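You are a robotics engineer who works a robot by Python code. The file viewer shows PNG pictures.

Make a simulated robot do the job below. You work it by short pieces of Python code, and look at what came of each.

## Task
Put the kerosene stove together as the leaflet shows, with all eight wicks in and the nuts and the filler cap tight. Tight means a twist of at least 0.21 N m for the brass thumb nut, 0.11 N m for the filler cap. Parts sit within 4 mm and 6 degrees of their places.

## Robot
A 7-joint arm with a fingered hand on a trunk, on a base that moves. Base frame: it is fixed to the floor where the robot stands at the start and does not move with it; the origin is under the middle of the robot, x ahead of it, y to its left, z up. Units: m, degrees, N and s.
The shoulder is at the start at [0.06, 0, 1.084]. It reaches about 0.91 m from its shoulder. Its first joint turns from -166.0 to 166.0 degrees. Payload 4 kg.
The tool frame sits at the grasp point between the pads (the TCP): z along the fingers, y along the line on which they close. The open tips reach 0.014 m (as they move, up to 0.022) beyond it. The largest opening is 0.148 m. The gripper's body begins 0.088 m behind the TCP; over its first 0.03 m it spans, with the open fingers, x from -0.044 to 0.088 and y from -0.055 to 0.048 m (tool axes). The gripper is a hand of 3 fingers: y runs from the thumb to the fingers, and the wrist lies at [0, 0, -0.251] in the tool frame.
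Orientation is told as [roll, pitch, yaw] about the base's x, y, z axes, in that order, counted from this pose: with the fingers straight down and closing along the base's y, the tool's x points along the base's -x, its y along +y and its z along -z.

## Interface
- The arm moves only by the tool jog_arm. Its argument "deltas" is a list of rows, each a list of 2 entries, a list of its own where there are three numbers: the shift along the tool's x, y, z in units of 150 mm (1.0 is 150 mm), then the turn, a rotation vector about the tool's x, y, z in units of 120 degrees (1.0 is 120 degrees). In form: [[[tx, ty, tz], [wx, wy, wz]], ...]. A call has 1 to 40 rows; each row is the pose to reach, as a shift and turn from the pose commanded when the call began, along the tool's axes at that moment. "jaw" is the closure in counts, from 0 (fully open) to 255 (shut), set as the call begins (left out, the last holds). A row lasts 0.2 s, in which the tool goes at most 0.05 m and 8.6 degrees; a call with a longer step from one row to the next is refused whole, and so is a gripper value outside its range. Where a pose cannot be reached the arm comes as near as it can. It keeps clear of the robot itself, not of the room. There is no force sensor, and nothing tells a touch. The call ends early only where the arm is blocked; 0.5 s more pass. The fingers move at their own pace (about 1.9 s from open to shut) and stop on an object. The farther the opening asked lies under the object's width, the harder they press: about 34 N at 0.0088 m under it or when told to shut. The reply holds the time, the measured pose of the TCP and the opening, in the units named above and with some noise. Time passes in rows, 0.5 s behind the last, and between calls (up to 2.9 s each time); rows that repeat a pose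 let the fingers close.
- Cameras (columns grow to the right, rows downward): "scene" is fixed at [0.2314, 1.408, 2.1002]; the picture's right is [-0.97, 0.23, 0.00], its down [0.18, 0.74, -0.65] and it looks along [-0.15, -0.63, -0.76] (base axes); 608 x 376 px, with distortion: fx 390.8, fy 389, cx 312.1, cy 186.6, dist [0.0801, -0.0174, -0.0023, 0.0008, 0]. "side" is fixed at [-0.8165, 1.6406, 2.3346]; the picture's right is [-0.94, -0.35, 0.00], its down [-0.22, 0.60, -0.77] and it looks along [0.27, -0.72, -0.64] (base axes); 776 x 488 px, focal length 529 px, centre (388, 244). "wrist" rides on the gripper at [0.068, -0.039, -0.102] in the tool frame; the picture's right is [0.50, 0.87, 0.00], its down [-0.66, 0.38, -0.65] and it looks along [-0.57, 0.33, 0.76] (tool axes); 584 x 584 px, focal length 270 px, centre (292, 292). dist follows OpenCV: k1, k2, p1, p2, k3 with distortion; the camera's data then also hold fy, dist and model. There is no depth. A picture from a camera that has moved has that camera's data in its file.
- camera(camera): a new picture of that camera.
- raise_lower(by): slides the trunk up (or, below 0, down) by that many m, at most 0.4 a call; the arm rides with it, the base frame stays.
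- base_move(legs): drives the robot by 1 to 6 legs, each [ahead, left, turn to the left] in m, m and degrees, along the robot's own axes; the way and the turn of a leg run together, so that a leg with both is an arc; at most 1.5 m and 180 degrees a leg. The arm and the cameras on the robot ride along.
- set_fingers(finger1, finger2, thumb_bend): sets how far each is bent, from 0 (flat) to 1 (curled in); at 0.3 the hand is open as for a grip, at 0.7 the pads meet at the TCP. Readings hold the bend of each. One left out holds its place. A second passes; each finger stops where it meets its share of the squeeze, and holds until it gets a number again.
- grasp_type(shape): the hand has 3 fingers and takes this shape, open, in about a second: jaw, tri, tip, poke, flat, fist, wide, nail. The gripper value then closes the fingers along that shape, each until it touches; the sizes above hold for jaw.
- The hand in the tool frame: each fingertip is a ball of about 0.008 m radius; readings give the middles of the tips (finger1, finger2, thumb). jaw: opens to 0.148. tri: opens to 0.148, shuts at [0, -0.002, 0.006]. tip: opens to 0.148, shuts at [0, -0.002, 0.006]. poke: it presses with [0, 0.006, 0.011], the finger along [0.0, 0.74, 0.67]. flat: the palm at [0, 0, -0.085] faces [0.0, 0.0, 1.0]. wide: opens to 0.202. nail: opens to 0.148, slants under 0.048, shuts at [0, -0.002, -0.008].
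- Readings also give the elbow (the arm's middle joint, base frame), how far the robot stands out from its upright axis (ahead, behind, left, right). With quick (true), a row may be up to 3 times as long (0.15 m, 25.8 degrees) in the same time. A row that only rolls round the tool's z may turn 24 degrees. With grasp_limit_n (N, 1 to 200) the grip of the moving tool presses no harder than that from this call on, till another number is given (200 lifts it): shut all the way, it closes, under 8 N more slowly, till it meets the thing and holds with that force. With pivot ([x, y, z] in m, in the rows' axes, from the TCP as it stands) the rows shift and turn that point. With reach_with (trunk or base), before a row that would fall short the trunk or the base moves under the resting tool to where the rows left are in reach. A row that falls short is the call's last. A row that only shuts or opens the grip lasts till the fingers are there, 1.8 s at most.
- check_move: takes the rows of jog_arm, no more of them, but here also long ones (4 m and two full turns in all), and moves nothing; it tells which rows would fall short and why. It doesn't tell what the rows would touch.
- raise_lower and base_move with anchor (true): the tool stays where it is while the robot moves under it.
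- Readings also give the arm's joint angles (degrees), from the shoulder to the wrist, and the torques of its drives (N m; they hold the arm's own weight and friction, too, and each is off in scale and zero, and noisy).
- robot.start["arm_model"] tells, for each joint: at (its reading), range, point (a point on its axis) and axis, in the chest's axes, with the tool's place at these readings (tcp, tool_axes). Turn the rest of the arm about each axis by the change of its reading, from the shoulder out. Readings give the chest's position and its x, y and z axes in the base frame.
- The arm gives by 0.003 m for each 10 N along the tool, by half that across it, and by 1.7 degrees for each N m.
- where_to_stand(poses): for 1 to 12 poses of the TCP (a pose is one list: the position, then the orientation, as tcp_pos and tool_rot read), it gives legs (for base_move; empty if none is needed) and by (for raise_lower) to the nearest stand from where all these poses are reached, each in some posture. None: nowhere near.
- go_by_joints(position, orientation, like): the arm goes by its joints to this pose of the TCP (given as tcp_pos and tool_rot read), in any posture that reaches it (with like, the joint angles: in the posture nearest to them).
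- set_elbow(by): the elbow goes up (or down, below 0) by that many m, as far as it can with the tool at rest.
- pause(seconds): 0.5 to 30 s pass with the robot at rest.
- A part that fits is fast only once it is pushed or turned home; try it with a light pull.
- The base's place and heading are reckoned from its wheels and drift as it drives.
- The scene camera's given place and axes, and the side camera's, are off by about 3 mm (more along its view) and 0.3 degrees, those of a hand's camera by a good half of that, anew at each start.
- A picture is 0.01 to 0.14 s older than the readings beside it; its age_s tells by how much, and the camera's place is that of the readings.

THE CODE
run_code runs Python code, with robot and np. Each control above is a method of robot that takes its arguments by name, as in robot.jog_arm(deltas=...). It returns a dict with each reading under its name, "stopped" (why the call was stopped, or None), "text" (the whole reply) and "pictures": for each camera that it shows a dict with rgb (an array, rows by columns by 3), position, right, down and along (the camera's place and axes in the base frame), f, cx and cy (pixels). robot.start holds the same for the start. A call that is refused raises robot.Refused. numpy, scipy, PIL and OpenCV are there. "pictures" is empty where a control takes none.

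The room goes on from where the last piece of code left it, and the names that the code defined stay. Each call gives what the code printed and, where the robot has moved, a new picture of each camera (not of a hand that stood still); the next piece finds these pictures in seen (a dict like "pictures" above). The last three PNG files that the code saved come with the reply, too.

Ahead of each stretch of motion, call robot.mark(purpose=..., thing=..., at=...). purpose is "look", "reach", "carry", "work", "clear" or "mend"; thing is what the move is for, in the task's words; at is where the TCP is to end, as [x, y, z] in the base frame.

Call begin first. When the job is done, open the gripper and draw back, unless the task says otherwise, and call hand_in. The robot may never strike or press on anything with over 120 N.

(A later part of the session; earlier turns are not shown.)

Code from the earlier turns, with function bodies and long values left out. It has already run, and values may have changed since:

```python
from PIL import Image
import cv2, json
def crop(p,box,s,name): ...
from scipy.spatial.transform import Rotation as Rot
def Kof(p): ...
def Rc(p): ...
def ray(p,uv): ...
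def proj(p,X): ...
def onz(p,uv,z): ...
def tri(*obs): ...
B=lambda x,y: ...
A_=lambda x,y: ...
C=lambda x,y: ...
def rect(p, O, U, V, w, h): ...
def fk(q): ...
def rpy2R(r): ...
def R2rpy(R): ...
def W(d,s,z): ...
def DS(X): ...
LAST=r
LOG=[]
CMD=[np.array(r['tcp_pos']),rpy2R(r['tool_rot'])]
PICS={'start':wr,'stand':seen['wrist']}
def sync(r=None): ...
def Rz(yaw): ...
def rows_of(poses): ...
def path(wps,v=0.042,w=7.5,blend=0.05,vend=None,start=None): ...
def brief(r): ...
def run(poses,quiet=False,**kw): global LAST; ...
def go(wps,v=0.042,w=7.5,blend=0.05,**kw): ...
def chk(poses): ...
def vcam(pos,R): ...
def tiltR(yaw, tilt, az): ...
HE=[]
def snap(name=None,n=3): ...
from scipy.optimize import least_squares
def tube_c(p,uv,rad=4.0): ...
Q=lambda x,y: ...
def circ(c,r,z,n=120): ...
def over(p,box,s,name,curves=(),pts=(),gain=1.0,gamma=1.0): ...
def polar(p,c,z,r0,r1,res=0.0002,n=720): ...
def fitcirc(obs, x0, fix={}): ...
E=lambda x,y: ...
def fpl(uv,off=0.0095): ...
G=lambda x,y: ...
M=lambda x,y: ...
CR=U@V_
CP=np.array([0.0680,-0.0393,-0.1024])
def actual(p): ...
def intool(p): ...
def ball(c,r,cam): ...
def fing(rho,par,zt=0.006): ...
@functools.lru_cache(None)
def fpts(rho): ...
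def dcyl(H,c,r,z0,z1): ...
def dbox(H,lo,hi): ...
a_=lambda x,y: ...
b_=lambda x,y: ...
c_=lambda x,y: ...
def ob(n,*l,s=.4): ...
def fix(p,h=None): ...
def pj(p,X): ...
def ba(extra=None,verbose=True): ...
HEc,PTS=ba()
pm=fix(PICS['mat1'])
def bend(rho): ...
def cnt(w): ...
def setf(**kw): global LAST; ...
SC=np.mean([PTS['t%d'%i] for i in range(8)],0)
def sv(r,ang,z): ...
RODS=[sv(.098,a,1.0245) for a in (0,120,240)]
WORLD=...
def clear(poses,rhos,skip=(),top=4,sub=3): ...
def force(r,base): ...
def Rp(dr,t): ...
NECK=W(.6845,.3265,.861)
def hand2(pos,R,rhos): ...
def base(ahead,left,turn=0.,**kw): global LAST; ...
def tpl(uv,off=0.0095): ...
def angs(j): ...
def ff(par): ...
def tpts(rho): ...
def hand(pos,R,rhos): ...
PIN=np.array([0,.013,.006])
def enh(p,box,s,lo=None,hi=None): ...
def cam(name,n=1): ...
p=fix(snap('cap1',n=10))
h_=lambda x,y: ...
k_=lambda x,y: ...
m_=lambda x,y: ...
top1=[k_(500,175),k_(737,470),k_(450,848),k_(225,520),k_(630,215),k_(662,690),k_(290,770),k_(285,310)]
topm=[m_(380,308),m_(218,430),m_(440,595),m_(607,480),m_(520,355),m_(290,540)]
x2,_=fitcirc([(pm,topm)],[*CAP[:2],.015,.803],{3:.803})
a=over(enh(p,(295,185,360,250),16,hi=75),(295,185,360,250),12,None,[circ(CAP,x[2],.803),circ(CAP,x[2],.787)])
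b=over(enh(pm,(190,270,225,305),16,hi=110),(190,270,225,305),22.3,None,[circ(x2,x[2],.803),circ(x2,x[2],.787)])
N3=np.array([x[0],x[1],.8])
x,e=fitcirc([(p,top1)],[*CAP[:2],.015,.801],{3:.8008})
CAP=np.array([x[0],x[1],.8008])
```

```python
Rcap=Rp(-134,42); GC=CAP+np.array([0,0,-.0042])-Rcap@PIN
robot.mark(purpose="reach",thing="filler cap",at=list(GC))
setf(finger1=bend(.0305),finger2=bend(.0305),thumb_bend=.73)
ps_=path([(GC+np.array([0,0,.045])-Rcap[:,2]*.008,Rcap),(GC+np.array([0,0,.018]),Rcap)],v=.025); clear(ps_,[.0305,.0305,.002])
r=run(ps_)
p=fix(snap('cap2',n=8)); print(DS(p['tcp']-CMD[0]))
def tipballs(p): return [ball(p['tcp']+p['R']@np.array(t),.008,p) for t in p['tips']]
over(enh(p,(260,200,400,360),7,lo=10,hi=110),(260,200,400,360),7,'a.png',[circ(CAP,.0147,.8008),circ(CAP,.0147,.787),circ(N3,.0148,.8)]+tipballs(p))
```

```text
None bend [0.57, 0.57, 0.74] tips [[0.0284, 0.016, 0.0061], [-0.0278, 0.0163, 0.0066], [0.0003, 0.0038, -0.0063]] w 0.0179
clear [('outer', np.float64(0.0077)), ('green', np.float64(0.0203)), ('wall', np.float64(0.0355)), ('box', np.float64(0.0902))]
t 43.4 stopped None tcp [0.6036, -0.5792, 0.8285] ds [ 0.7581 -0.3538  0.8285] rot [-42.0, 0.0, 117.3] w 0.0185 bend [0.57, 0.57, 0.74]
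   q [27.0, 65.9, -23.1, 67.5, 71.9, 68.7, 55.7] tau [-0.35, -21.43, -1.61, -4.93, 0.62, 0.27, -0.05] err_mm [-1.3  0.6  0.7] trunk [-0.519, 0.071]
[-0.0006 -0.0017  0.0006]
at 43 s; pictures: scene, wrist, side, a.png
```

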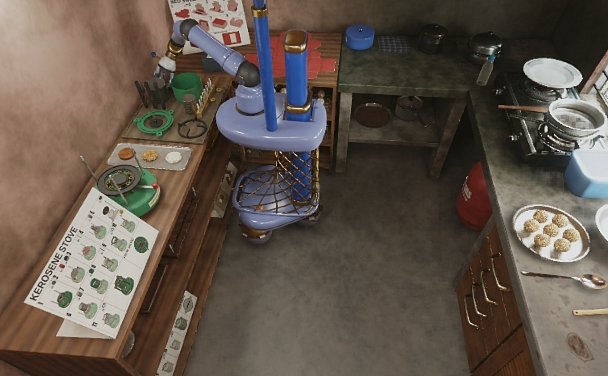

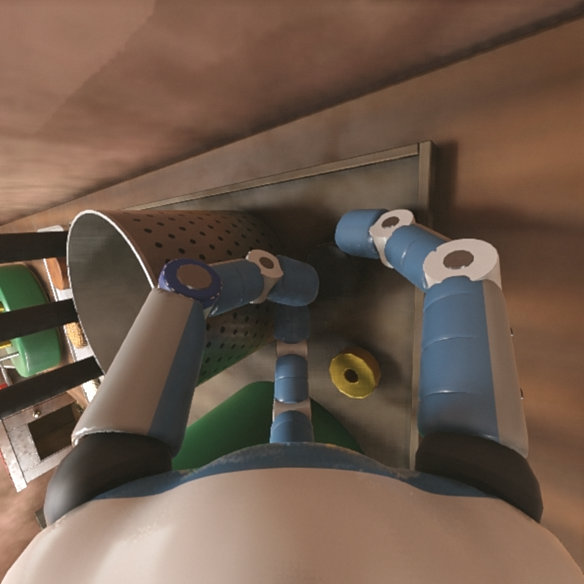

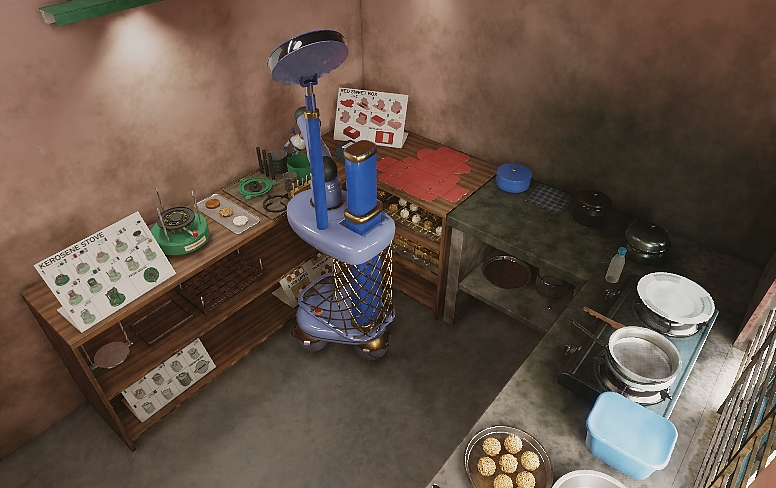

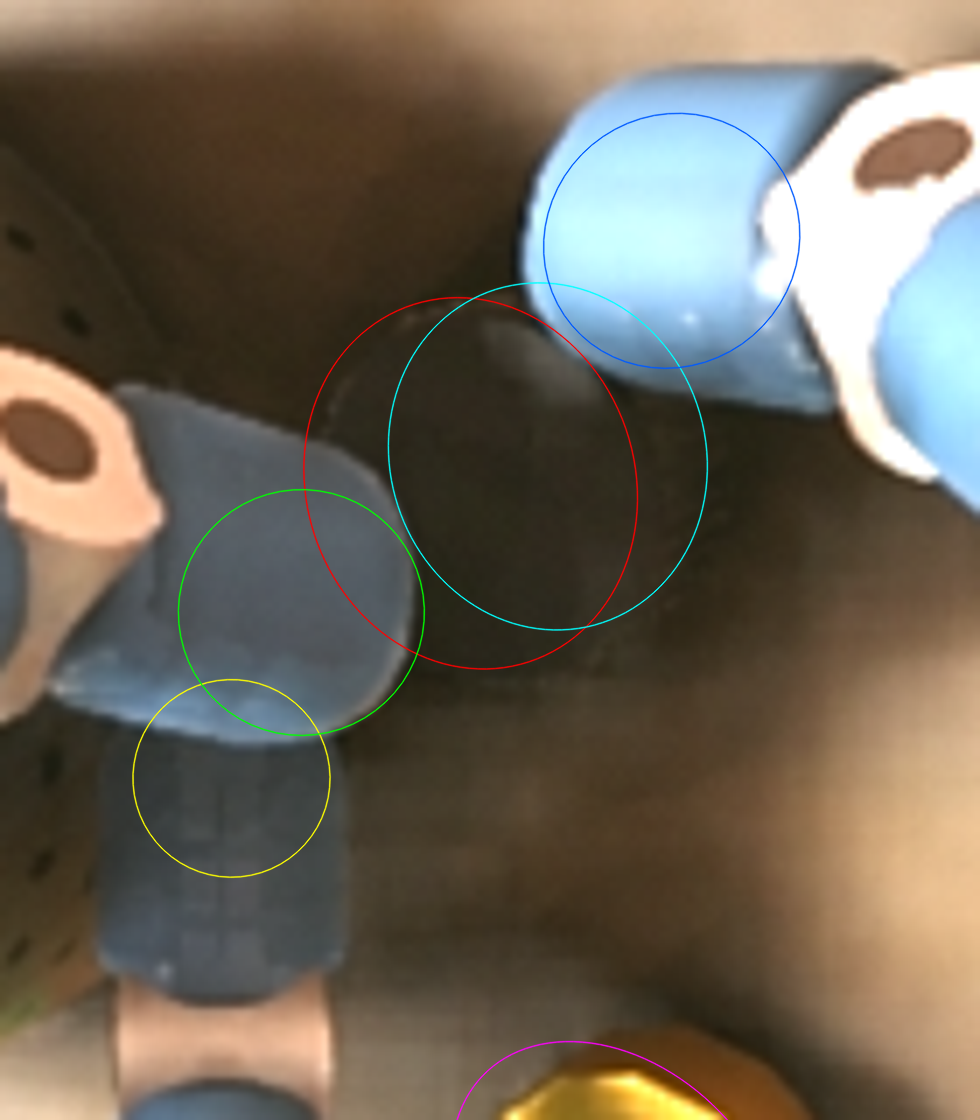

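```python
def fkw(q,b,hd):
    t,R,_,_=fk(np.array(q)); Rb=Rot.from_euler('z',hd,degrees=True).as_matrix(); return Rb@t+b,Rb@R
rows=[]
for p_ in HE:
    t,R=actual(p_); s1=np.linalg.norm(p_['read'][0])
    b,hd=((np.array([.1579,.0513,1.084]),-19.1) if len(rows)<11 else (np.array([.0948,-.1351,1.084]),-19.2))
    tf,Rf=fkw(p_['q'],b,hd)
    rows.append(np.r_[(p_['read'][0]-t)*1000,(tf-t)*1000,np.degrees(Rot.from_matrix(p_['read'][1]@R.T).as_rotvec()),np.degrees(Rot.from_matrix(Rf@R.T).as_rotvec())])
print(np.round(np.array(rows),2))
import re
for t in LOG[-6:]: print([l for l in t.split('\n') if l.startswith(('chest pos','robot x'))])
```

```text
[[-0.21  0.92 -0.85 -0.1   1.3   1.27 -0.02  0.04 -0.    0.06  0.03 -0.04]
 [-1.45  0.63 -1.53 -0.45 -0.12  0.12  0.05 -0.1   0.01 -0.06  0.02 -0.07]
 [-0.3   0.74  1.17  0.03  0.93  0.79 -0.02 -0.12  0.02  0.07 -0.02  0.05]
 [-0.23  1.89  0.39  0.34  1.76  1.52 -0.04  0.07 -0.02 -0.02  0.06 -0.04]
 [-0.39  0.36  0.11  0.93  0.03  0.92  0.18  0.01  0.01  0.19 -0.04 -0.04]
 [-0.52  1.51 -0.2   0.72  2.29  0.98  0.14  0.09 -0.09  0.17  0.01  0.03]
 [-0.    1.09  0.08  0.68  1.32  0.67 -0.06  0.04 -0.17  0.08  0.01 -0.08]
 [-0.01  0.17  0.17 -0.24 -0.32  0.94  0.   -0.04 -0.09  0.03  0.11 -0.05]
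 [-0.75  1.27  0.1   0.23  1.04  0.    0.01 -0.11 -0.02  0.08  0.01  0.  ]
 [ 0.96  0.24 -0.95  0.66  0.65 -0.21 -0.01  0.14 -0.13  0.04 -0.03 -0.05]
 [-0.51  1.73  0.3  -0.23  0.87  0.39  0.21 -0.05 -0.04  0.09 -0.02 -0.09]
 [ 0.49 -0.09  0.77  2.42  1.67  1.04  0.13  0.01 -0.14  0.04 -0.06 -0.19]
 [-0.28  0.83 -0.68  0.89  2.22  0.88  0.09  0.04  0.1   0.04  0.04 -0.03]
 [-0.28  0.83 -0.68  0.89  2.22  0.88  0.09  0.04  0.1   0.04  0.04 -0.03]
 [-0.12  1.97  0.09  1.57  2.6   1.25  0.07 -0.1   0.03 -0.08 -0.05 -0.07]]
['robot x, y, heading: [0.1571, 0.05, -19.1]', 'chest position: [0.1575, 0.0515, 1.0837]']
['robot x, y, heading: [0.1572, 0.0499, -19.1]', 'chest position: [0.1575, 0.0514, 1.0837]']
['robot x, y, heading: [0.1572, 0.05, -19.1]', 'chest position: [0.1581, 0.0517, 1.0835]']
['robot x, y, heading: [0.1572, 0.05, -19.1]', 'chest position: [0.1578, 0.0514, 1.0836]']
['robot x, y, heading: [0.0949, -0.1346, -19.3]', 'chest position: [0.0934, -0.1375, 1.0829]']
['robot x, y, heading: [0.0949, -0.1346, -19.3]', 'chest position: [0.0935, -0.1377, 1.0829]']
at 43 s; pictures: none, as the robot has not moved
```

```python
def fused(p):
    t,R=actual(p)
    if 'read' not in p: return t,R
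    ts=[t,p['read'][0]];Rs=[R,p['read'][1]];w=[1,1]
    if 'chest' in p:
        tf,Rf,_,_=fk(np.array(p['q'])); Rb=np.array(p['chest'][1]).T; U,_,V_=np.linalg.svd(Rb); Rb=U@V_
        ts.append(Rb@tf+p['chest'][0]-np.array([0,0,.0004]));Rs.append(Rb@Rf);w.append(.6)
    w=np.array(w,float)/sum(w); return w@np.array(ts),Rot.from_matrix(np.array(Rs)).mean().as_matrix()
def fix(p,h=None,dp=None):
    h=HEc if h is None else h
    if 'fused' not in p: p['fused']=fused(p)
    t,R=p['fused']
    if dp is not None: t=t+dp[:3]; R=Rot.from_rotvec(dp[3:]).as_matrix()@R
    Mx=Rot.from_rotvec(h[3:]).as_matrix()@CR; Mw=Mx@R.T
    d=dict(p); d.update(position=t+R@(CP+h[:3]),right=Mw[0],down=Mw[1],along=Mw[2],tcp=t,R=R); return d
def snap(name=None,n=3):
    p,_=cam('wrist',n); p['read']=(np.array(LAST['tcp_pos']),rpy2R(LAST['tool_rot'])); p['q']=LAST['joint angles']; p['tips']=LAST['fingertips']
    p['chest']=(np.array(LAST['chest position']),np.array(LAST['chest axes'])); p['tau']=LAST['joint torques']; p['cmd']=(CMD[0].copy(),CMD[1].copy())
    if name: PICS[name]=p
    return fix(p)
pc1=fix(PICS['cap1']); pc2=snap('cap2',12); print(DS(pc2['tcp']-CMD[0]))
over(enh(pc2,(300,230,375,305),14,lo=18,hi=50),(300,230,375,305),13,'a.png')
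over(enh(pc2,(320,335,390,405),14,lo=10,hi=160),(320,335,390,405),13,'b.png')
```

```text
[-0.0008 -0.0007  0.0006]
at 43 s; pictures: a.png, b.png
```

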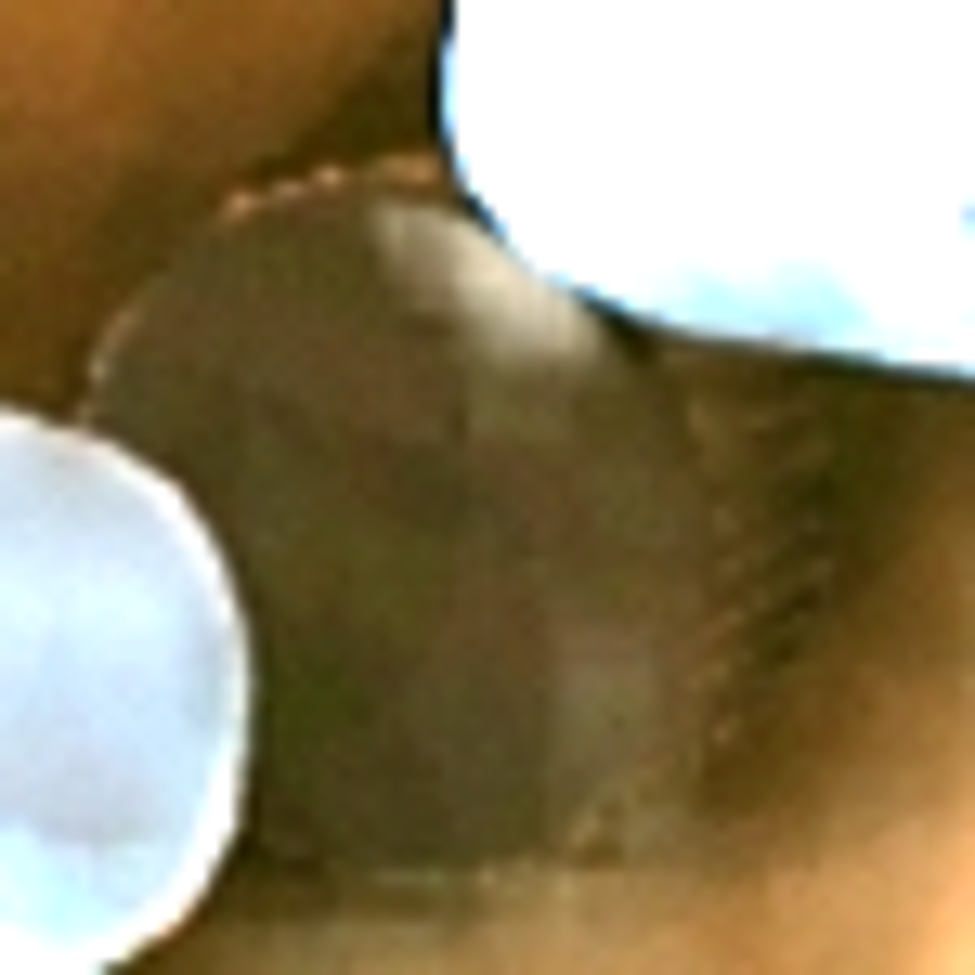

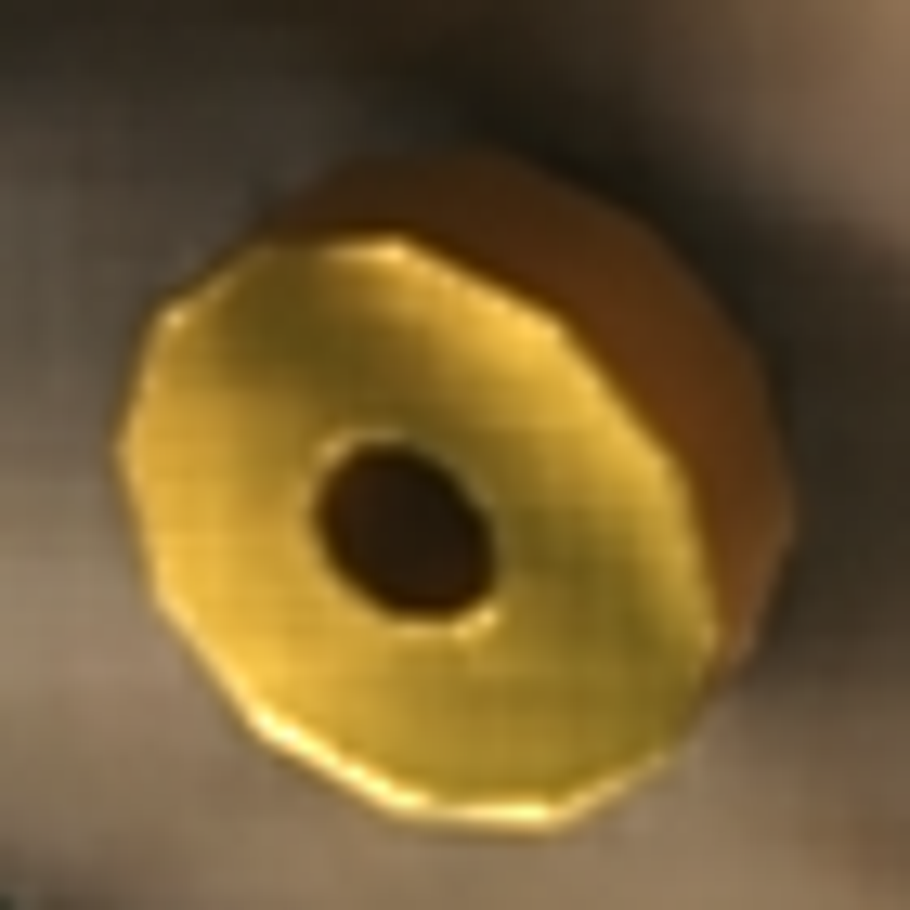

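```python
k2=lambda x,y:(300+x/13,230+y/13); n2=lambda x,y:(320+x/13,335+y/13)
top2=[k2(235,205),k2(380,170),k2(95,370),k2(715,520),k2(690,730),k2(570,850),k2(400,878),k2(640,340)]
nut2=[n2(258,240),n2(400,235),n2(560,320),n2(680,470),n2(720,640),n2(665,770),n2(555,830),n2(395,812),n2(255,740),n2(155,600),n2(118,450),n2(158,315)]
nut1=[h_(640,800),h_(690,828),h_(718,880),h_(718,925),h_(690,975),h_(650,990)]
x,e=fitcirc([(pc1,top1),(pc2,top2)],[*CAP[:2],.015,.8]); print('cap',DS([x[0],x[1],x[3]]),x[2],e)
x,e=fitcirc([(pc1,nut1),(pc2,nut2)],[*N3[:2],.015,.8]); print('nut',DS([x[0],x[1],x[3]]),x[2],e)
for z in(.796,.798,.8,.802):
    x,e=fitcirc([(pc2,top2)],[*CAP[:2],.015,z],{3:z}); x1,e=fitcirc([(pc1,top1)],[*CAP[:2],.015,z],{3:z}); x2,e=fitcirc([(pc2,nut2)],[*N3[:2],.015,z],{3:z})
    print(z,DS([x[0],x[1],z]),round(x[2],4),DS([x1[0],x1[1],z]),'nut',DS([x2[0],x2[1],z]),round(x2[2],4))
print(tri((pc1,h_(982,72)),(pc2,(417,156))),tri((pc1,h_(1027,22)),(pc2,(431.5,141.5))))
a=onz(pc2,n2(680,470),.799)
for z in(.786,.787,.788,.789): print(z,proj(pc2,[a[0],a[1],z]),n2(762,360))
```

```text
cap [ 0.755  -0.3607  0.8044] 0.014585297279101331 [-0.2 -0.3  0.4 -0.5 -0.2 -0.8  0.3 -0.1  0.3  0.4  0.1  0.2  0.6  0.2 -0.4 -0.2]
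nut [ 0.6958 -0.3707  0.804 ] 0.013931399278463472 [ 0.4 -0.2 -0.  -0.1  0.1  0.2  0.   0.3  0.  -0.1 -0.1 -0.1 -0.1 -0.2  0.4 -0.1 -0.3 -0.3]
0.796 [ 0.7536 -0.3563  0.796 ] 0.0157 [ 0.7556 -0.3543  0.796 ] nut [ 0.6906 -0.3671  0.796 ] 0.0148
0.798 [ 0.7539 -0.3573  0.798 ] 0.0155 [ 0.7554 -0.3557  0.798 ] nut [ 0.6919 -0.368   0.798 ] 0.0146
0.8 [ 0.7543 -0.3584  0.8   ] 0.0152 [ 0.7552 -0.3572  0.8   ] nut [ 0.6932 -0.3689  0.8   ] 0.0143
0.802 [ 0.7547 -0.3595  0.802 ] 0.015 [ 0.755  -0.3587  0.802 ] nut [ 0.6945 -0.3699  0.802 ] 0.0141
(array([ 0.6331, -0.6391,  0.7924]), [0.0004, 0.0004]) (array([ 0.6349, -0.6459,  0.7946]), [0.0002, 0.0002])
0.786 [[379.8946 360.9447]] (378.61538461538464, 362.6923076923077)
0.787 [[379.3458 361.6831]] (378.61538461538464, 362.6923076923077)
0.788 [[378.7916 362.429 ]] (378.61538461538464, 362.6923076923077)
0.789 [[378.2317 363.1823]] (378.61538461538464, 362.6923076923077)
at 43 s; pictures: none, as the robot has not moved
```

```python
CAP=W(.7546,-.3587,.801); GC=CAP+np.array([0,0,-.0045])-Rcap@PIN
r=go([(GC+W(.0005,.0004,-.0003),Rcap)],v=.011,grasp_limit_n=20)
pa=snap('cap3',8); print(DS(pa['tcp']-GC))
r=setf(finger1=.65,finger2=.65)
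p=snap('cap4',8); print(DS(p['tcp']-GC))
cs=[circ(CAP,.0148,.801),circ(CAP,.0148,.7875)]
a=over(enh(pa,(260,200,400,360),7,lo=10,hi=70),(270,210,380,340),7,None,cs)
b=over(enh(p,(260,200,400,360),7,lo=10,hi=70),(270,210,380,340),7,None,cs+tipballs(p))
Image.fromarray(np.hstack([a,b])).save('a.png')
```

```text
t 44.5 stopped None tcp [0.6044, -0.5799, 0.8116] ds [ 0.759  -0.3542  0.8116] rot [-42.0, 0.1, 117.3] w 0.0172 bend [0.57, 0.58, 0.77]
   q [26.7, 68.3, -23.9, 66.4, 73.7, 68.5, 54.6] tau [-0.5, -17.25, -1.11, -3.82, 0.04, 0.11, 0.03] err_mm [0.  0.  2.2] trunk [-0.519, 0.071]
[ 0.0005 -0.0001  0.0021]
None bend [0.6, 0.61, 0.74] tips [[0.0224, 0.0123, 0.0075], [-0.019, 0.0114, 0.0082], [-0.0002, 0.0038, -0.0076]] w 0.0131
[-0.0001  0.0003  0.0021]
at 45 s; pictures: scene, wrist, side, a.png
```

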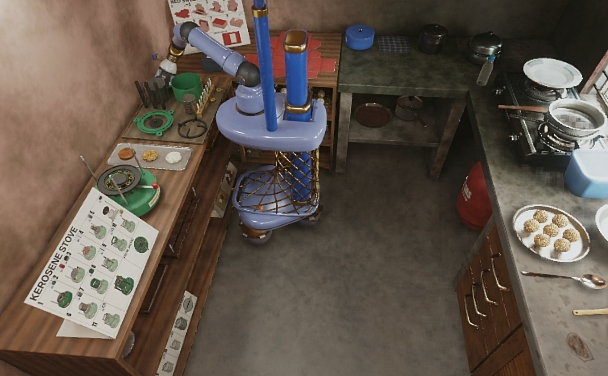

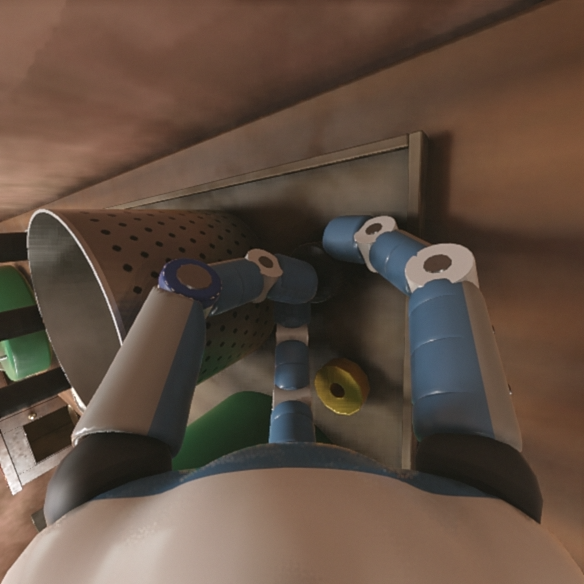

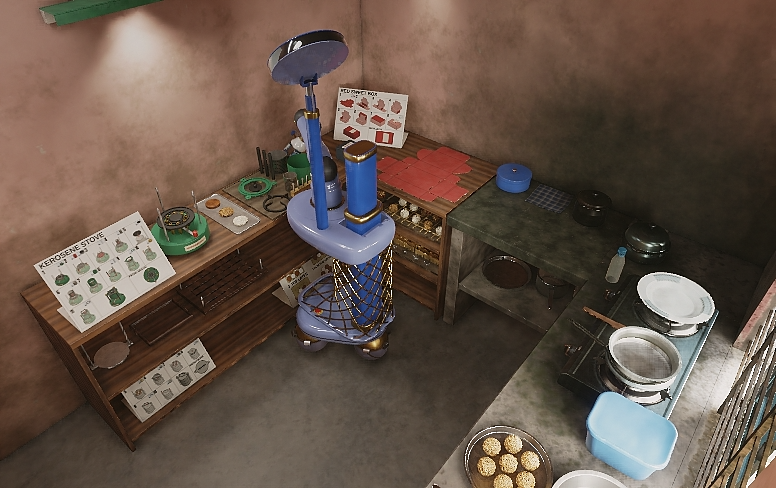

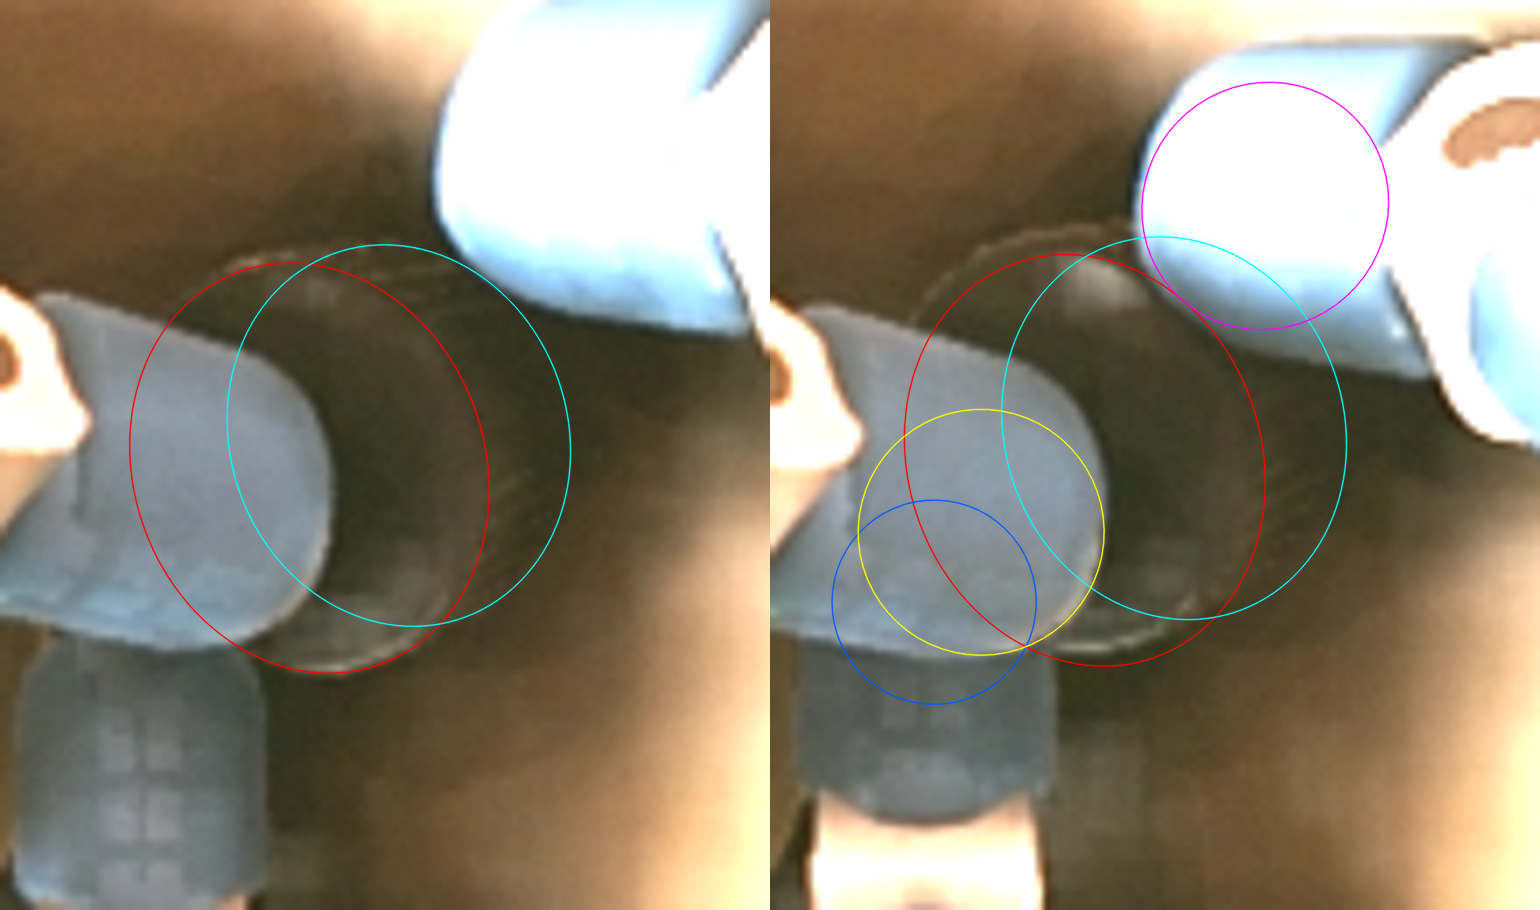

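```python
robot.mark(purpose="carry",thing="filler cap",at=list(NECK+np.array([0,0,.02])))
r=run([(GC+np.array([0,0,z])+W(-.1*z,-.1*z,0),Rcap) for z in(.006,.016,.035,.06,.08)])
p=snap('cap5',12); print(r['fingertips'])
b=over(enh(PICS['cap4'],(260,200,400,360),7,lo=10,hi=60),(280,225,360,320),9,None)
a=over(enh(p,(260,200,400,360),7,lo=10,hi=70),(280,225,360,320),9,None)
Image.fromarray(np.hstack([b,a])).save('a.png')
```

```text
t 46.9 stopped None tcp [0.5949, -0.5849, 0.89] ds [ 0.7517 -0.362   0.89  ] rot [-42.0, 0.1, 117.2] w 0.0167 bend [0.58, 0.61, 0.76]
   q [26.5, 59.3, -25.6, 69.6, 69.6, 72.8, 58.8] tau [0.52, -20.04, -1.52, -5.6, 0.57, 0.37, 0.04] err_mm [1.3 0.3 0.3] trunk [-0.519, 0.071]
[[0.0251, 0.0146, 0.0082], [-0.0162, 0.0138, 0.01], [-0.0001, 0.0051, -0.0084]]
at 47 s; pictures: scene, wrist, side, a.png
```

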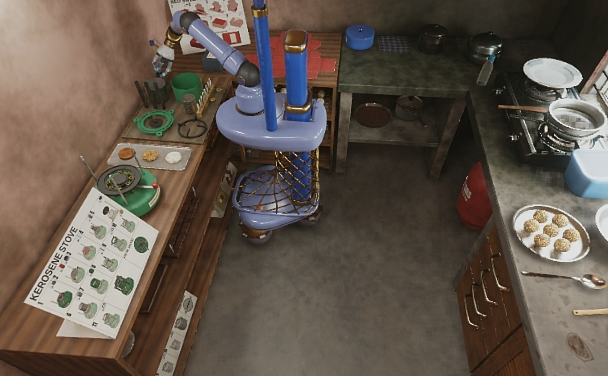

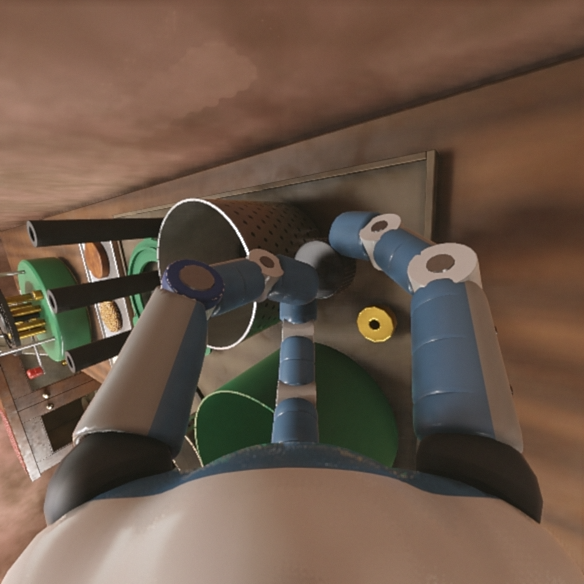

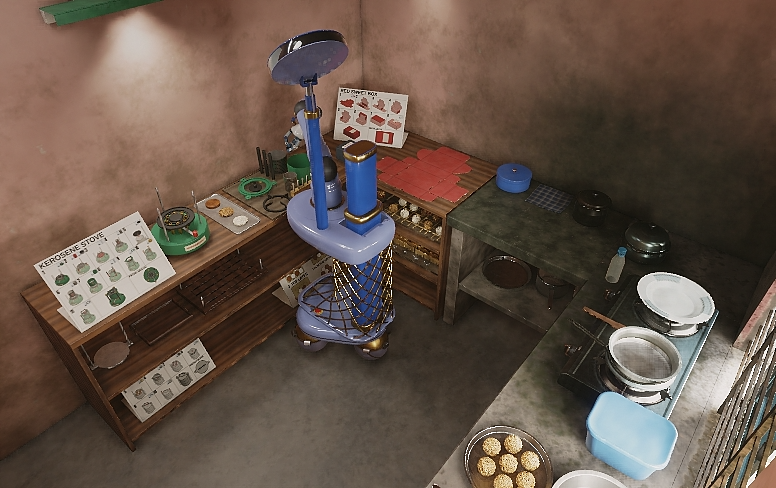

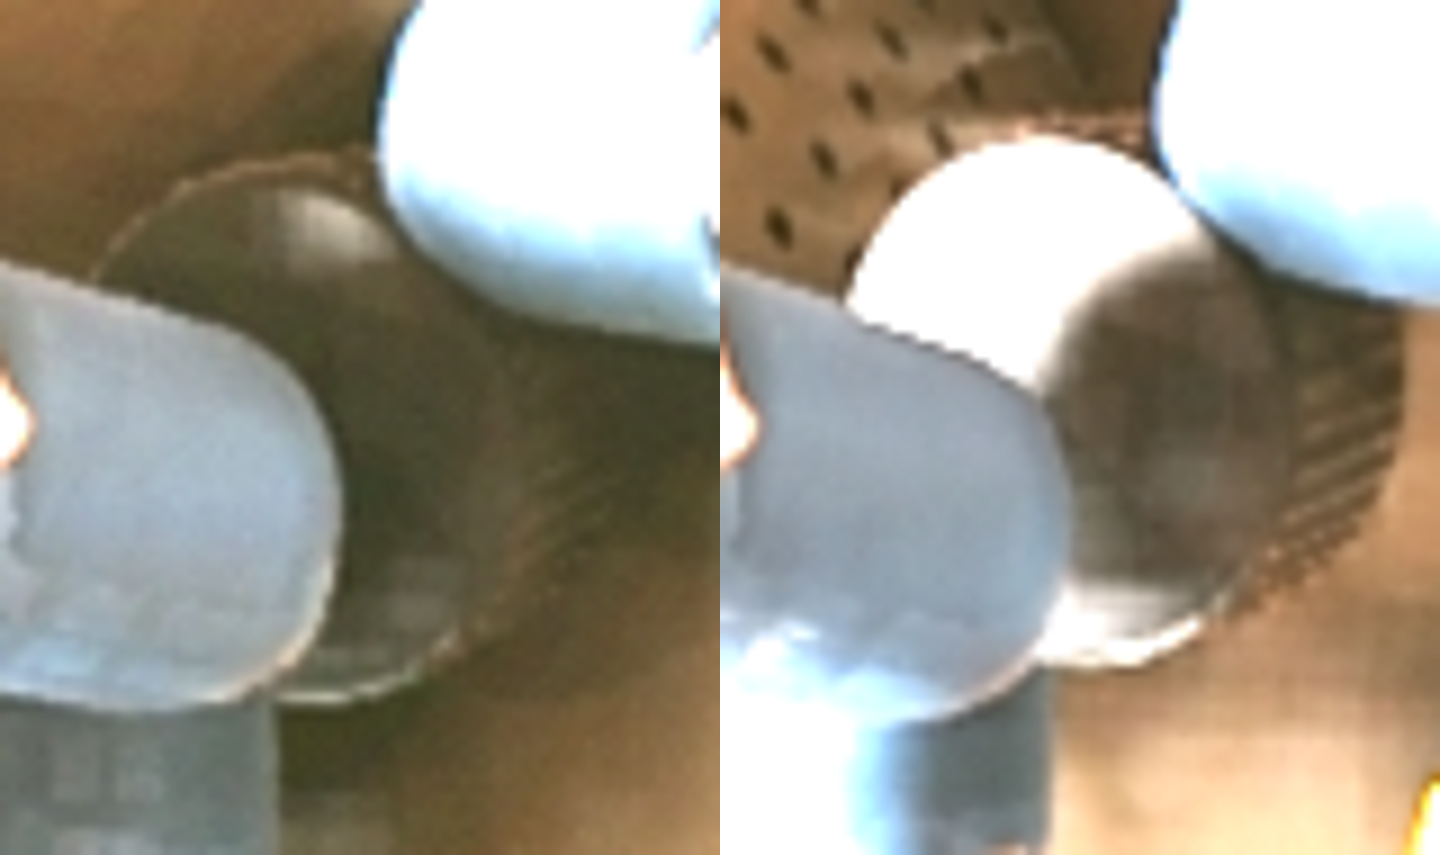

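```python
def circ3(c,ax,r,n=180):
    ax=np.array(ax,float)/np.linalg.norm(ax); a=np.cross(ax,[1,0,0] if abs(ax[0])<.9 else [0,1,0]);a/=np.linalg.norm(a);b=np.cross(ax,a);t=np.linspace(0,2*np.pi,n)[:,None]
    return np.array(c)+r*(np.cos(t)*a+np.sin(t)*b)
def pjs(p,X):
    c=(np.array(X)-p['position'])@np.array([p['right'],p['down'],p['along']]).T; return 292+270*c[:,:2]/c[:,2:]
def dcurve(uv,pts):
    pts=np.atleast_2d(np.array(pts,float)); A=uv[:-1];Bv=uv[1:]-A; out=[]
    cen=uv.mean(0)
    for q in pts:
        t=np.clip(((q-A)*Bv).sum(1)/(Bv*Bv).sum(1),0,1); N=A+t[:,None]*Bv; d=np.linalg.norm(N-q,axis=1); k=d.argmin()
        out.append(d[k]*np.sign((q-N[k])@(N[k]-cen)))
    return np.array(out)
def fitcyl(p,top,bot,c0,r0,h0,sc=(.003,.003,.002),sr=.0003,sh=.001,st=15,rb=None):
    def un(x): return c0+x[:3]/1000,np.array([x[3],x[4],100.])/np.linalg.norm([x[3],x[4],100.]),r0+x[5]/1000,h0+x[6]/1000
    def f(x):
        c,ax,r,h=un(x); e=[dcurve(pjs(p,circ3(c,ax,r)),top)/.4]
        if len(bot): e.append(dcurve(pjs(p,circ3(c-ax*h,ax,r if rb is None else rb)),bot)/.5)
        return np.r_[np.concatenate(e),x[:3]/1000/np.array(sc),x[3:5]/(st*1.75),x[5]/1000/sr,x[6]/1000/sh]
    s=least_squares(f,np.zeros(7)); c,ax,r,h=un(s.x); sd=np.sqrt(np.diag(np.linalg.inv(s.jac.T@s.jac)))
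    print('top',DS(c),'tilt deg(d,s)',np.degrees(DS(ax)[:2]).round(1),'r',round(r,4),'h',round(h,4),'sd',sd.round(2),'res',s.fun[:len(top)+len(bot)].round(1))
    return c,ax,r,h
g5=lambda x,y:(280+x/9,225+y/9)
top5=[g5(*a) for a in[(320,135),(200,185),(128,300),(450,188),(560,335),(582,450),(552,560),(480,625),(380,668)]]; bot5=[g5(*a) for a in[(684,350),(670,470),(618,548)]]
mid=p['tcp']+p['R']@np.mean(np.array(p['tips'])[:2],0); print('mid',DS(mid))
c,ax,rr,hh=fitcyl(p,top5,bot5,mid+np.array([0,0,.003]),.0148,.0135)
p4=fix(PICS['cap4']); mid4=p4['tcp']+p4['R']@np.mean(np.array(p4['tips'])[:2],0); print('mid4',DS(mid4))
_=fitcyl(p4,[g5(*a) for a in[(280,165),(180,190),(100,270),(480,400),(510,500),(480,610),(420,675),(320,700)]],[],mid4+np.array([0,0,.003]),.0148,.0135)
over(enh(p,(260,200,400,360),7,lo=10,hi=110),(280,225,370,320),10,'a.png',[circ3(c,ax,rr),circ3(c-ax*hh,ax,rr),circ3(c-np.array([0,0,hh]),[0,0,1],rr)])
```

```text
mid [ 0.7513 -0.3681  0.8736]
top [ 0.75   -0.3672  0.8769] tilt deg(d,s) [-2.7  1.8] r 0.0148 h 0.0134 sd [0.1  0.9  1.45 1.93 2.47 0.2  0.67] res [ 1.3 -0.5 -0.  -1.2 -0.5  1.1  1.  -2.2  0.9 -0.2  0.2  0.1]
mid4 [ 0.7572 -0.3581  0.798 ]
top [ 0.756  -0.3582  0.8024] tilt deg(d,s) [-5.4 10. ] r 0.015 h 0.0135 sd [0.1  0.96 1.45 1.84 2.59 0.2  1.  ] res [ 1.8 -1.6  0.8 -2.6  2.   0.5 -0.5  0.2]
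at 47 s; pictures: a.png
```

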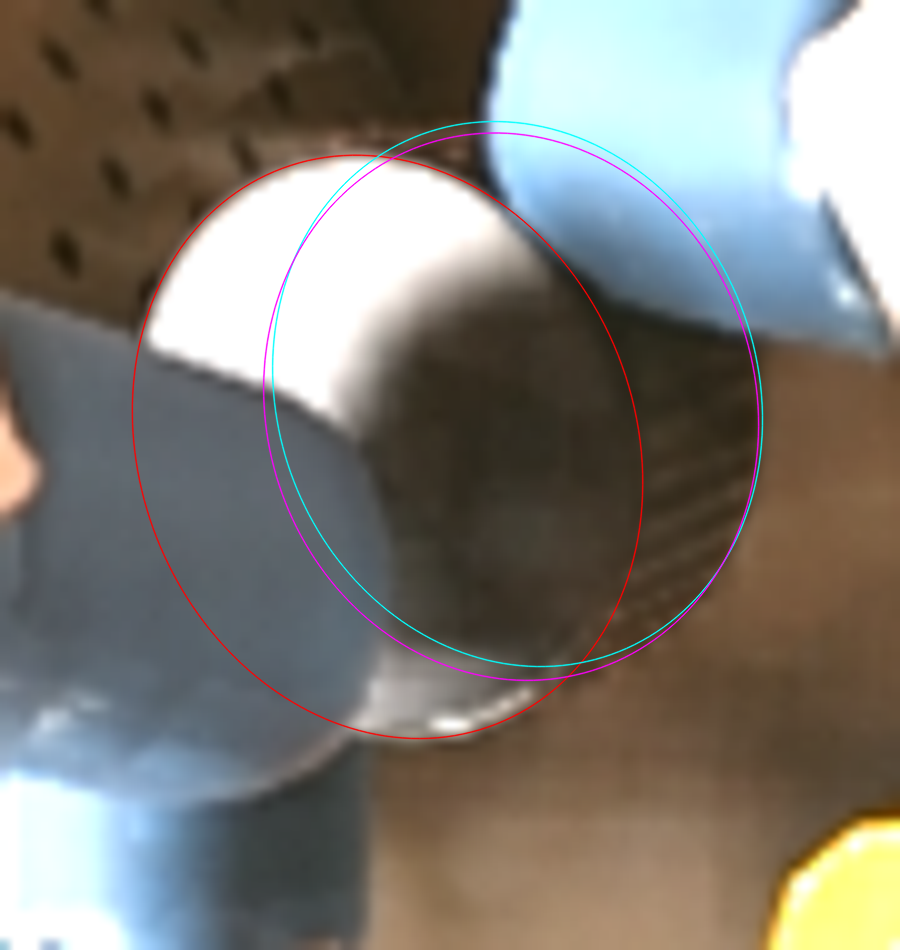

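```python
cap_t=p['R'].T@(c-p['tcp']); print(cap_t)
Rn=Rp(-100,42)
pre=NECK+W(-.01,-.085,.06)-Rn@cap_t
c_v=vcam(pre,Rn); print(proj(c_v,[NECK,*[PTS['t%d'%i] for i in range(8)],RODS[0],RODS[2]]).round())
ps_=path([(CMD[0]+W(-.02,0,.11),Rcap),(W(.68,-.12,1.01),Rp(-112,42)),(pre+W(0,-.2,0),Rn)],blend=.08); clear(ps_,[.027,.027,0]); chk(ps_)
robot.mark(purpose="carry",thing="filler cap",at=list(pre))
r=run(ps_)
r=base(0,0.20)
p=snap('neck1',8); print(r['fingertips'])
over(p,(100,100,420,380),3.6,'a.png',[circ(NECK,.0105,.861)],[PTS['t%d'%i] for i in range(8)])
```

```text
[0.0029 0.0122 0.0065]
[[ 278.  187.]
 [ 160.  244.]
 [ 142.  226.]
 [ 132.  191.]
 [ 135.  155.]
 [ 152.  138.]
 [ 174.  155.]
 [ 186.  198.]
 [ 179.  235.]
 [-171. -112.]
 [  -4.  357.]]
clear [('outer', np.float64(0.0185)), ('green', np.float64(0.0292)), ('sp3', np.float64(0.0394)), ('wall', np.float64(0.0458))]
every row is in reach
fingertips at the last pose, as now bent (base frame): [[0.67, -0.189, 0.917], [0.635, -0.168, 0.916], [0.646, -0.18, 0.936]]
t 50.1 stopped None tcp [0.6494, -0.1716, 0.9327] ds [0.6701 0.0468 0.9327] rot [-41.8, 0.3, 151.2] w 0.0167 bend [0.58, 0.62, 0.77]
   q [-9.3, 33.8, -14.2, 107.4, 65.4, 56.4, 50.5] tau [0.42, -15.76, -0.32, -4.65, 0.56, 0.29, -0.07] err_mm [-2.2  0.9 -1.3] trunk [-0.519, 0.071]
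base [0.1605, 0.0577, -18.7] [0.1333 0.1063 0.    ] stopped None
t 52.1 stopped None tcp [0.7167, 0.0227, 0.9331] ds [0.6711 0.2525 0.9331] rot [-41.8, 0.3, 151.3] w 0.0167 bend [0.58, 0.62, 0.76]
   q [-9.3, 33.8, -14.2, 107.5, 65.4, 56.4, 50.4] tau [0.07, -15.08, -0.6, -4.77, 0.5, 0.32, -0.01] err_mm [0. 0. 0.] trunk [-0.519, 0.071]
[[0.0251, 0.0146, 0.0082], [-0.0162, 0.0138, 0.01], [-0.0001, 0.0051, -0.0084]]
at 52 s; pictures: scene, wrist, side, a.png
```

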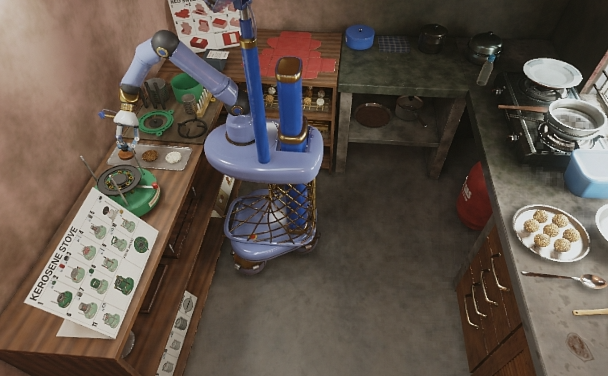

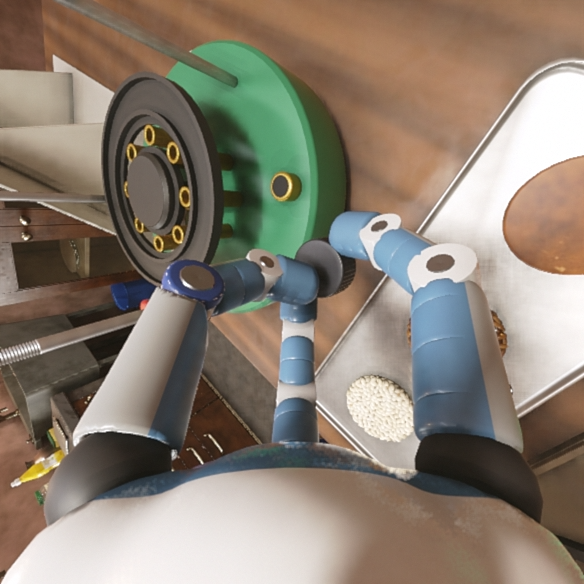

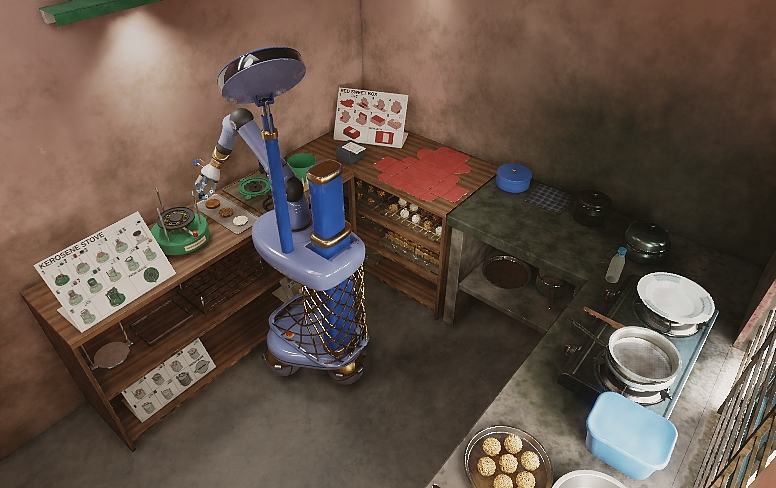

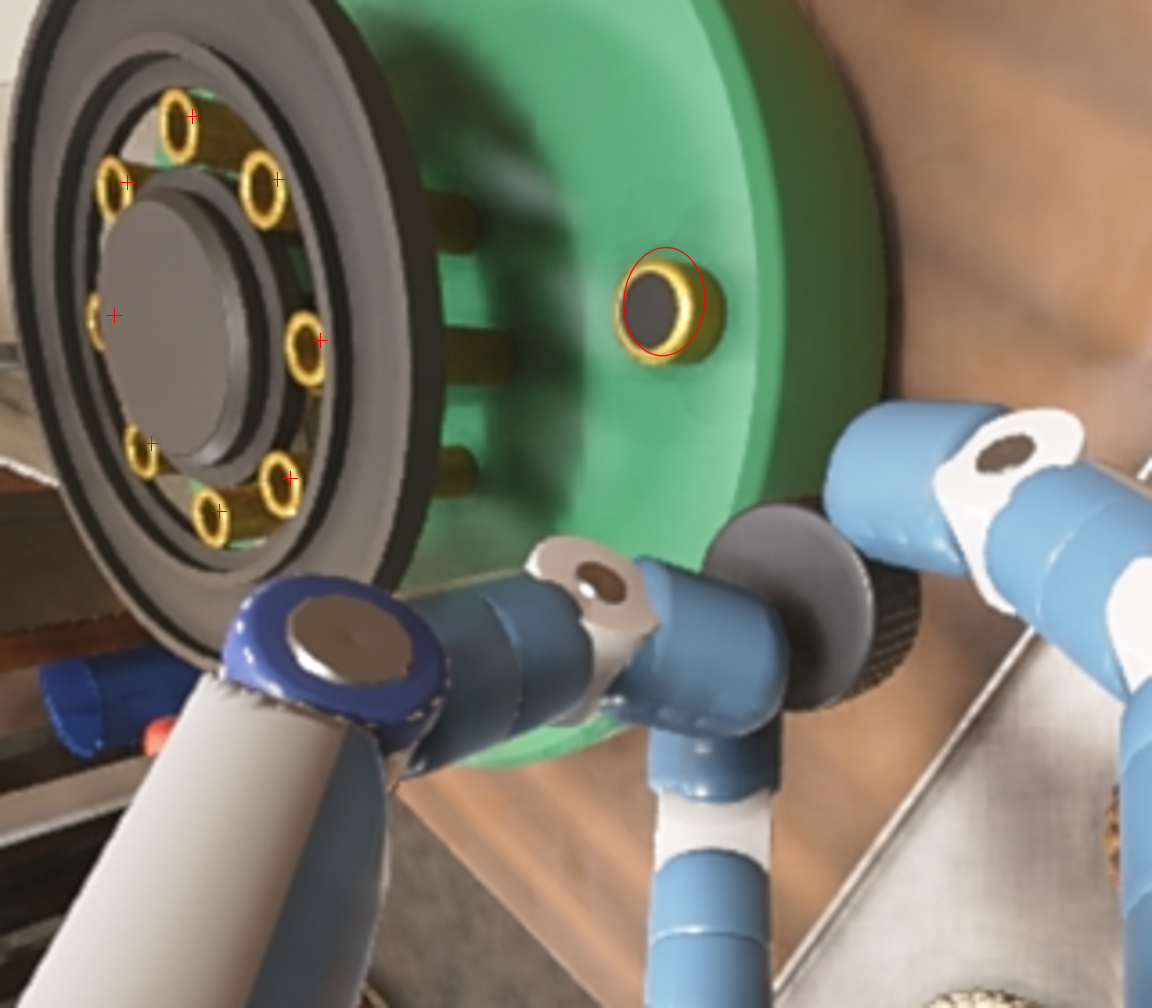

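```python
from scipy.signal import fftconvolve
def ring_find(p,X,ri=.0047,ro=.0072,search=.006,res=.0002,chan=None):
    n=int((ro+search+.002)/res); g=np.arange(-n,n+1)*res
    G_=np.stack([X[0]+g[None,:]+0*g[:,None],X[1]+g[:,None]+0*g[None,:],np.full((2*n+1,2*n+1),X[2])],-1)
    uv=(pjs(p,G_.reshape(-1,3))-.5).reshape(2*n+1,2*n+1,2).astype(np.float32)
    im=cv2.remap(p['rgb'].astype(np.float32),uv[...,0],uv[...,1],cv2.INTER_CUBIC)
    y=np.clip(np.minimum(im[...,0],im[...,1]*1.1)-0.45*im[...,2]-45,0,60) if chan is None else chan(im)
    m=int((ro+.0015)/res); gg=np.arange(-m,m+1)*res; rr=np.hypot(gg[:,None],gg[None,:])
    t=np.exp(-((rr-(ri+ro)/2)/((ro-ri)/2))**2); w=rr<ro+.0014; t=(t-t[w].mean())*w
    num=fftconvolve(y,t,'valid'); s1=fftconvolve(y,w*1.,'valid'); s2=fftconvolve(y*y,w*1.,'valid')
    cc=num/np.sqrt(np.maximum(s2-s1**2/w.sum(),1e-3*w.sum()*100)*(t*t).sum())
    i,j=np.unravel_index(cc[1:-1,1:-1].argmax(),(cc.shape[0]-2,cc.shape[1]-2)); i+=1;j+=1
    di=.5*(cc[i-1,j]-cc[i+1,j])/(cc[i-1,j]-2*cc[i,j]+cc[i+1,j]); dj=.5*(cc[i,j-1]-cc[i,j+1])/(cc[i,j-1]-2*cc[i,j]+cc[i,j+1])
    Y=np.array([X[0]+(j+dj-(n-m))*res,X[1]+(i+di-(n-m))*res,X[2]]); return pjs(p,[Y])[0],cc[i,j],Y
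TANG=[202.5-45*i for i in range(8)]
GEO=dict(rt=.0433,zt=.9023,rr=.098,zr=1.0245,rn=.103,zn=.860)
EP={0:np.r_[SC[:2],0.,0.],1:np.r_[SC[:2],0.,0.],2:np.r_[SC[:2],0.,0.]}   # x,y,yaw(deg),dz
def spt(name,e,g=None):
    g=g or GEO
    if name[0]=='t': r,a,z=g['rt'],TANG[int(name[1])],g['zt']
    elif name[:3]=='rod': r,a,z=g['rr'],{'A':0,'B':120,'C':240}[name[3]],g['zr']
    elif name=='neck': r,a,z=g['rn'],-60,g['zn']
    a=np.radians(a+e[2]-18.8); return np.array([e[0]+r*np.cos(a),e[1]+r*np.sin(a),z+e[3]])
SOB=[]  # (pic,epoch,name,uv,sigma)
def add_tubes(pn,ep,thr=.7,search=.006,only=range(8),show=True):
    global SOB
    SOB=[o for o in SOB if not(o[0]==pn and o[2][0]=='t')]
    p=fix(PICS[pn]); out=[]
    for i in only:
        X=spt('t%d'%i,EP[ep]); u=pjs(p,[X])[0]
        if not(15<u[0]<569 and 15<u[1]<569): continue
        uv,c,Y=ring_find(p,X,search=search); out.append((i,round(c,2),(DS(Y-X)[:2]*1000).round(1).tolist()))
        if c>thr: SOB.append((pn,ep,'t%d'%i,uv,.25 if c>.8 else .45))
    if show: print(pn,[(a,float(b),c) for a,b,c in out])
for pn in('stove1','stove2','knob5','knob6','knob9'): add_tubes(pn,0)
add_tubes('cap5',1,search=.008); add_tubes('neck1',2,search=.008)
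crop(PICS['neck1'],(262,165,312,210),20,'a.png'); crop(PICS['stove1'],(258,252,284,280),30,'b.png')
```

```text
stove1 [(0, 0.72, [0.3, 0.4]), (1, 0.73, [0.3, 0.1]), (2, 0.69, [0.1, -0.4]), (3, 0.69, [-0.2, -0.5]), (4, 0.67, [0.2, -0.2]), (5, 0.66, [0.1, 0.2]), (6, 0.64, [-0.8, 0.1]), (7, 0.66, [0.2, 0.5])]
stove2 [(0, 0.65, [-0.7, 0.8]), (1, 0.65, [-0.2, 0.6]), (2, 0.69, [-0.7, 0.2]), (3, 0.65, [-0.9, 0.1]), (4, 0.63, [-1.3, 0.3]), (5, 0.6, [-2.0, 0.8]), (6, 0.59, [-2.0, 1.0]), (7, 0.64, [-1.4, 1.2])]
knob5 [(0, 0.27, [0.1, 7.0]), (1, 0.25, [-5.7, 4.4]), (2, 0.8, [0.5, -0.1]), (3, 0.73, [0.4, -0.2]), (4, 0.56, [0.4, -0.0]), (5, 0.26, [3.4, 1.7]), (6, 0.29, [-0.7, -6.6]), (7, 0.27, [-0.4, -0.6])]
knob6 [(0, 0.33, [2.7, 0.1]), (1, 0.26, [1.7, 1.2]), (2, 0.76, [1.3, 1.0]), (3, 0.68, [1.1, 1.0]), (4, 0.36, [-0.2, 1.5]), (5, 0.29, [-0.0, -1.0]), (6, 0.0, [-4.6, -6.6]), (7, 0.13, [0.4, -7.0])]
code45:14: RuntimeWarning: invalid value encountered in scalar divide
  di=.5*(cc[i-1,j]-cc[i+1,j])/(cc[i-1,j]-2*cc[i,j]+cc[i+1,j]); dj=.5*(cc[i,j-1]-cc[i,j+1])/(cc[i,j-1]-2*cc[i,j]+cc[i,j+1])
knob9 [(0, 0.69, [0.7, 0.1]), (1, 0.23, [5.1, 0.7]), (2, 0.19, [6.5, 2.1]), (3, 0.41, [0.9, 0.6]), (4, 0.24, [0.0, 6.8]), (5, 0.0, [nan, nan]), (6, 0.62, [0.4, -0.2]), (7, 0.63, [-0.2, 0.4])]
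cap5 []
neck1 [(0, 0.6, [-3.7, 3.3]), (1, 0.59, [-4.4, 4.9]), (2, 0.46, [-4.3, 5.4]), (3, 0.62, [-4.0, 5.4]), (4, 0.69, [-3.8, 4.0]), (5, 0.73, [-4.0, 4.3]), (6, 0.77, [-4.2, 4.0]), (7, 0.67, [-4.5, 4.4])]
at 52 s; pictures: a.png, b.png
```

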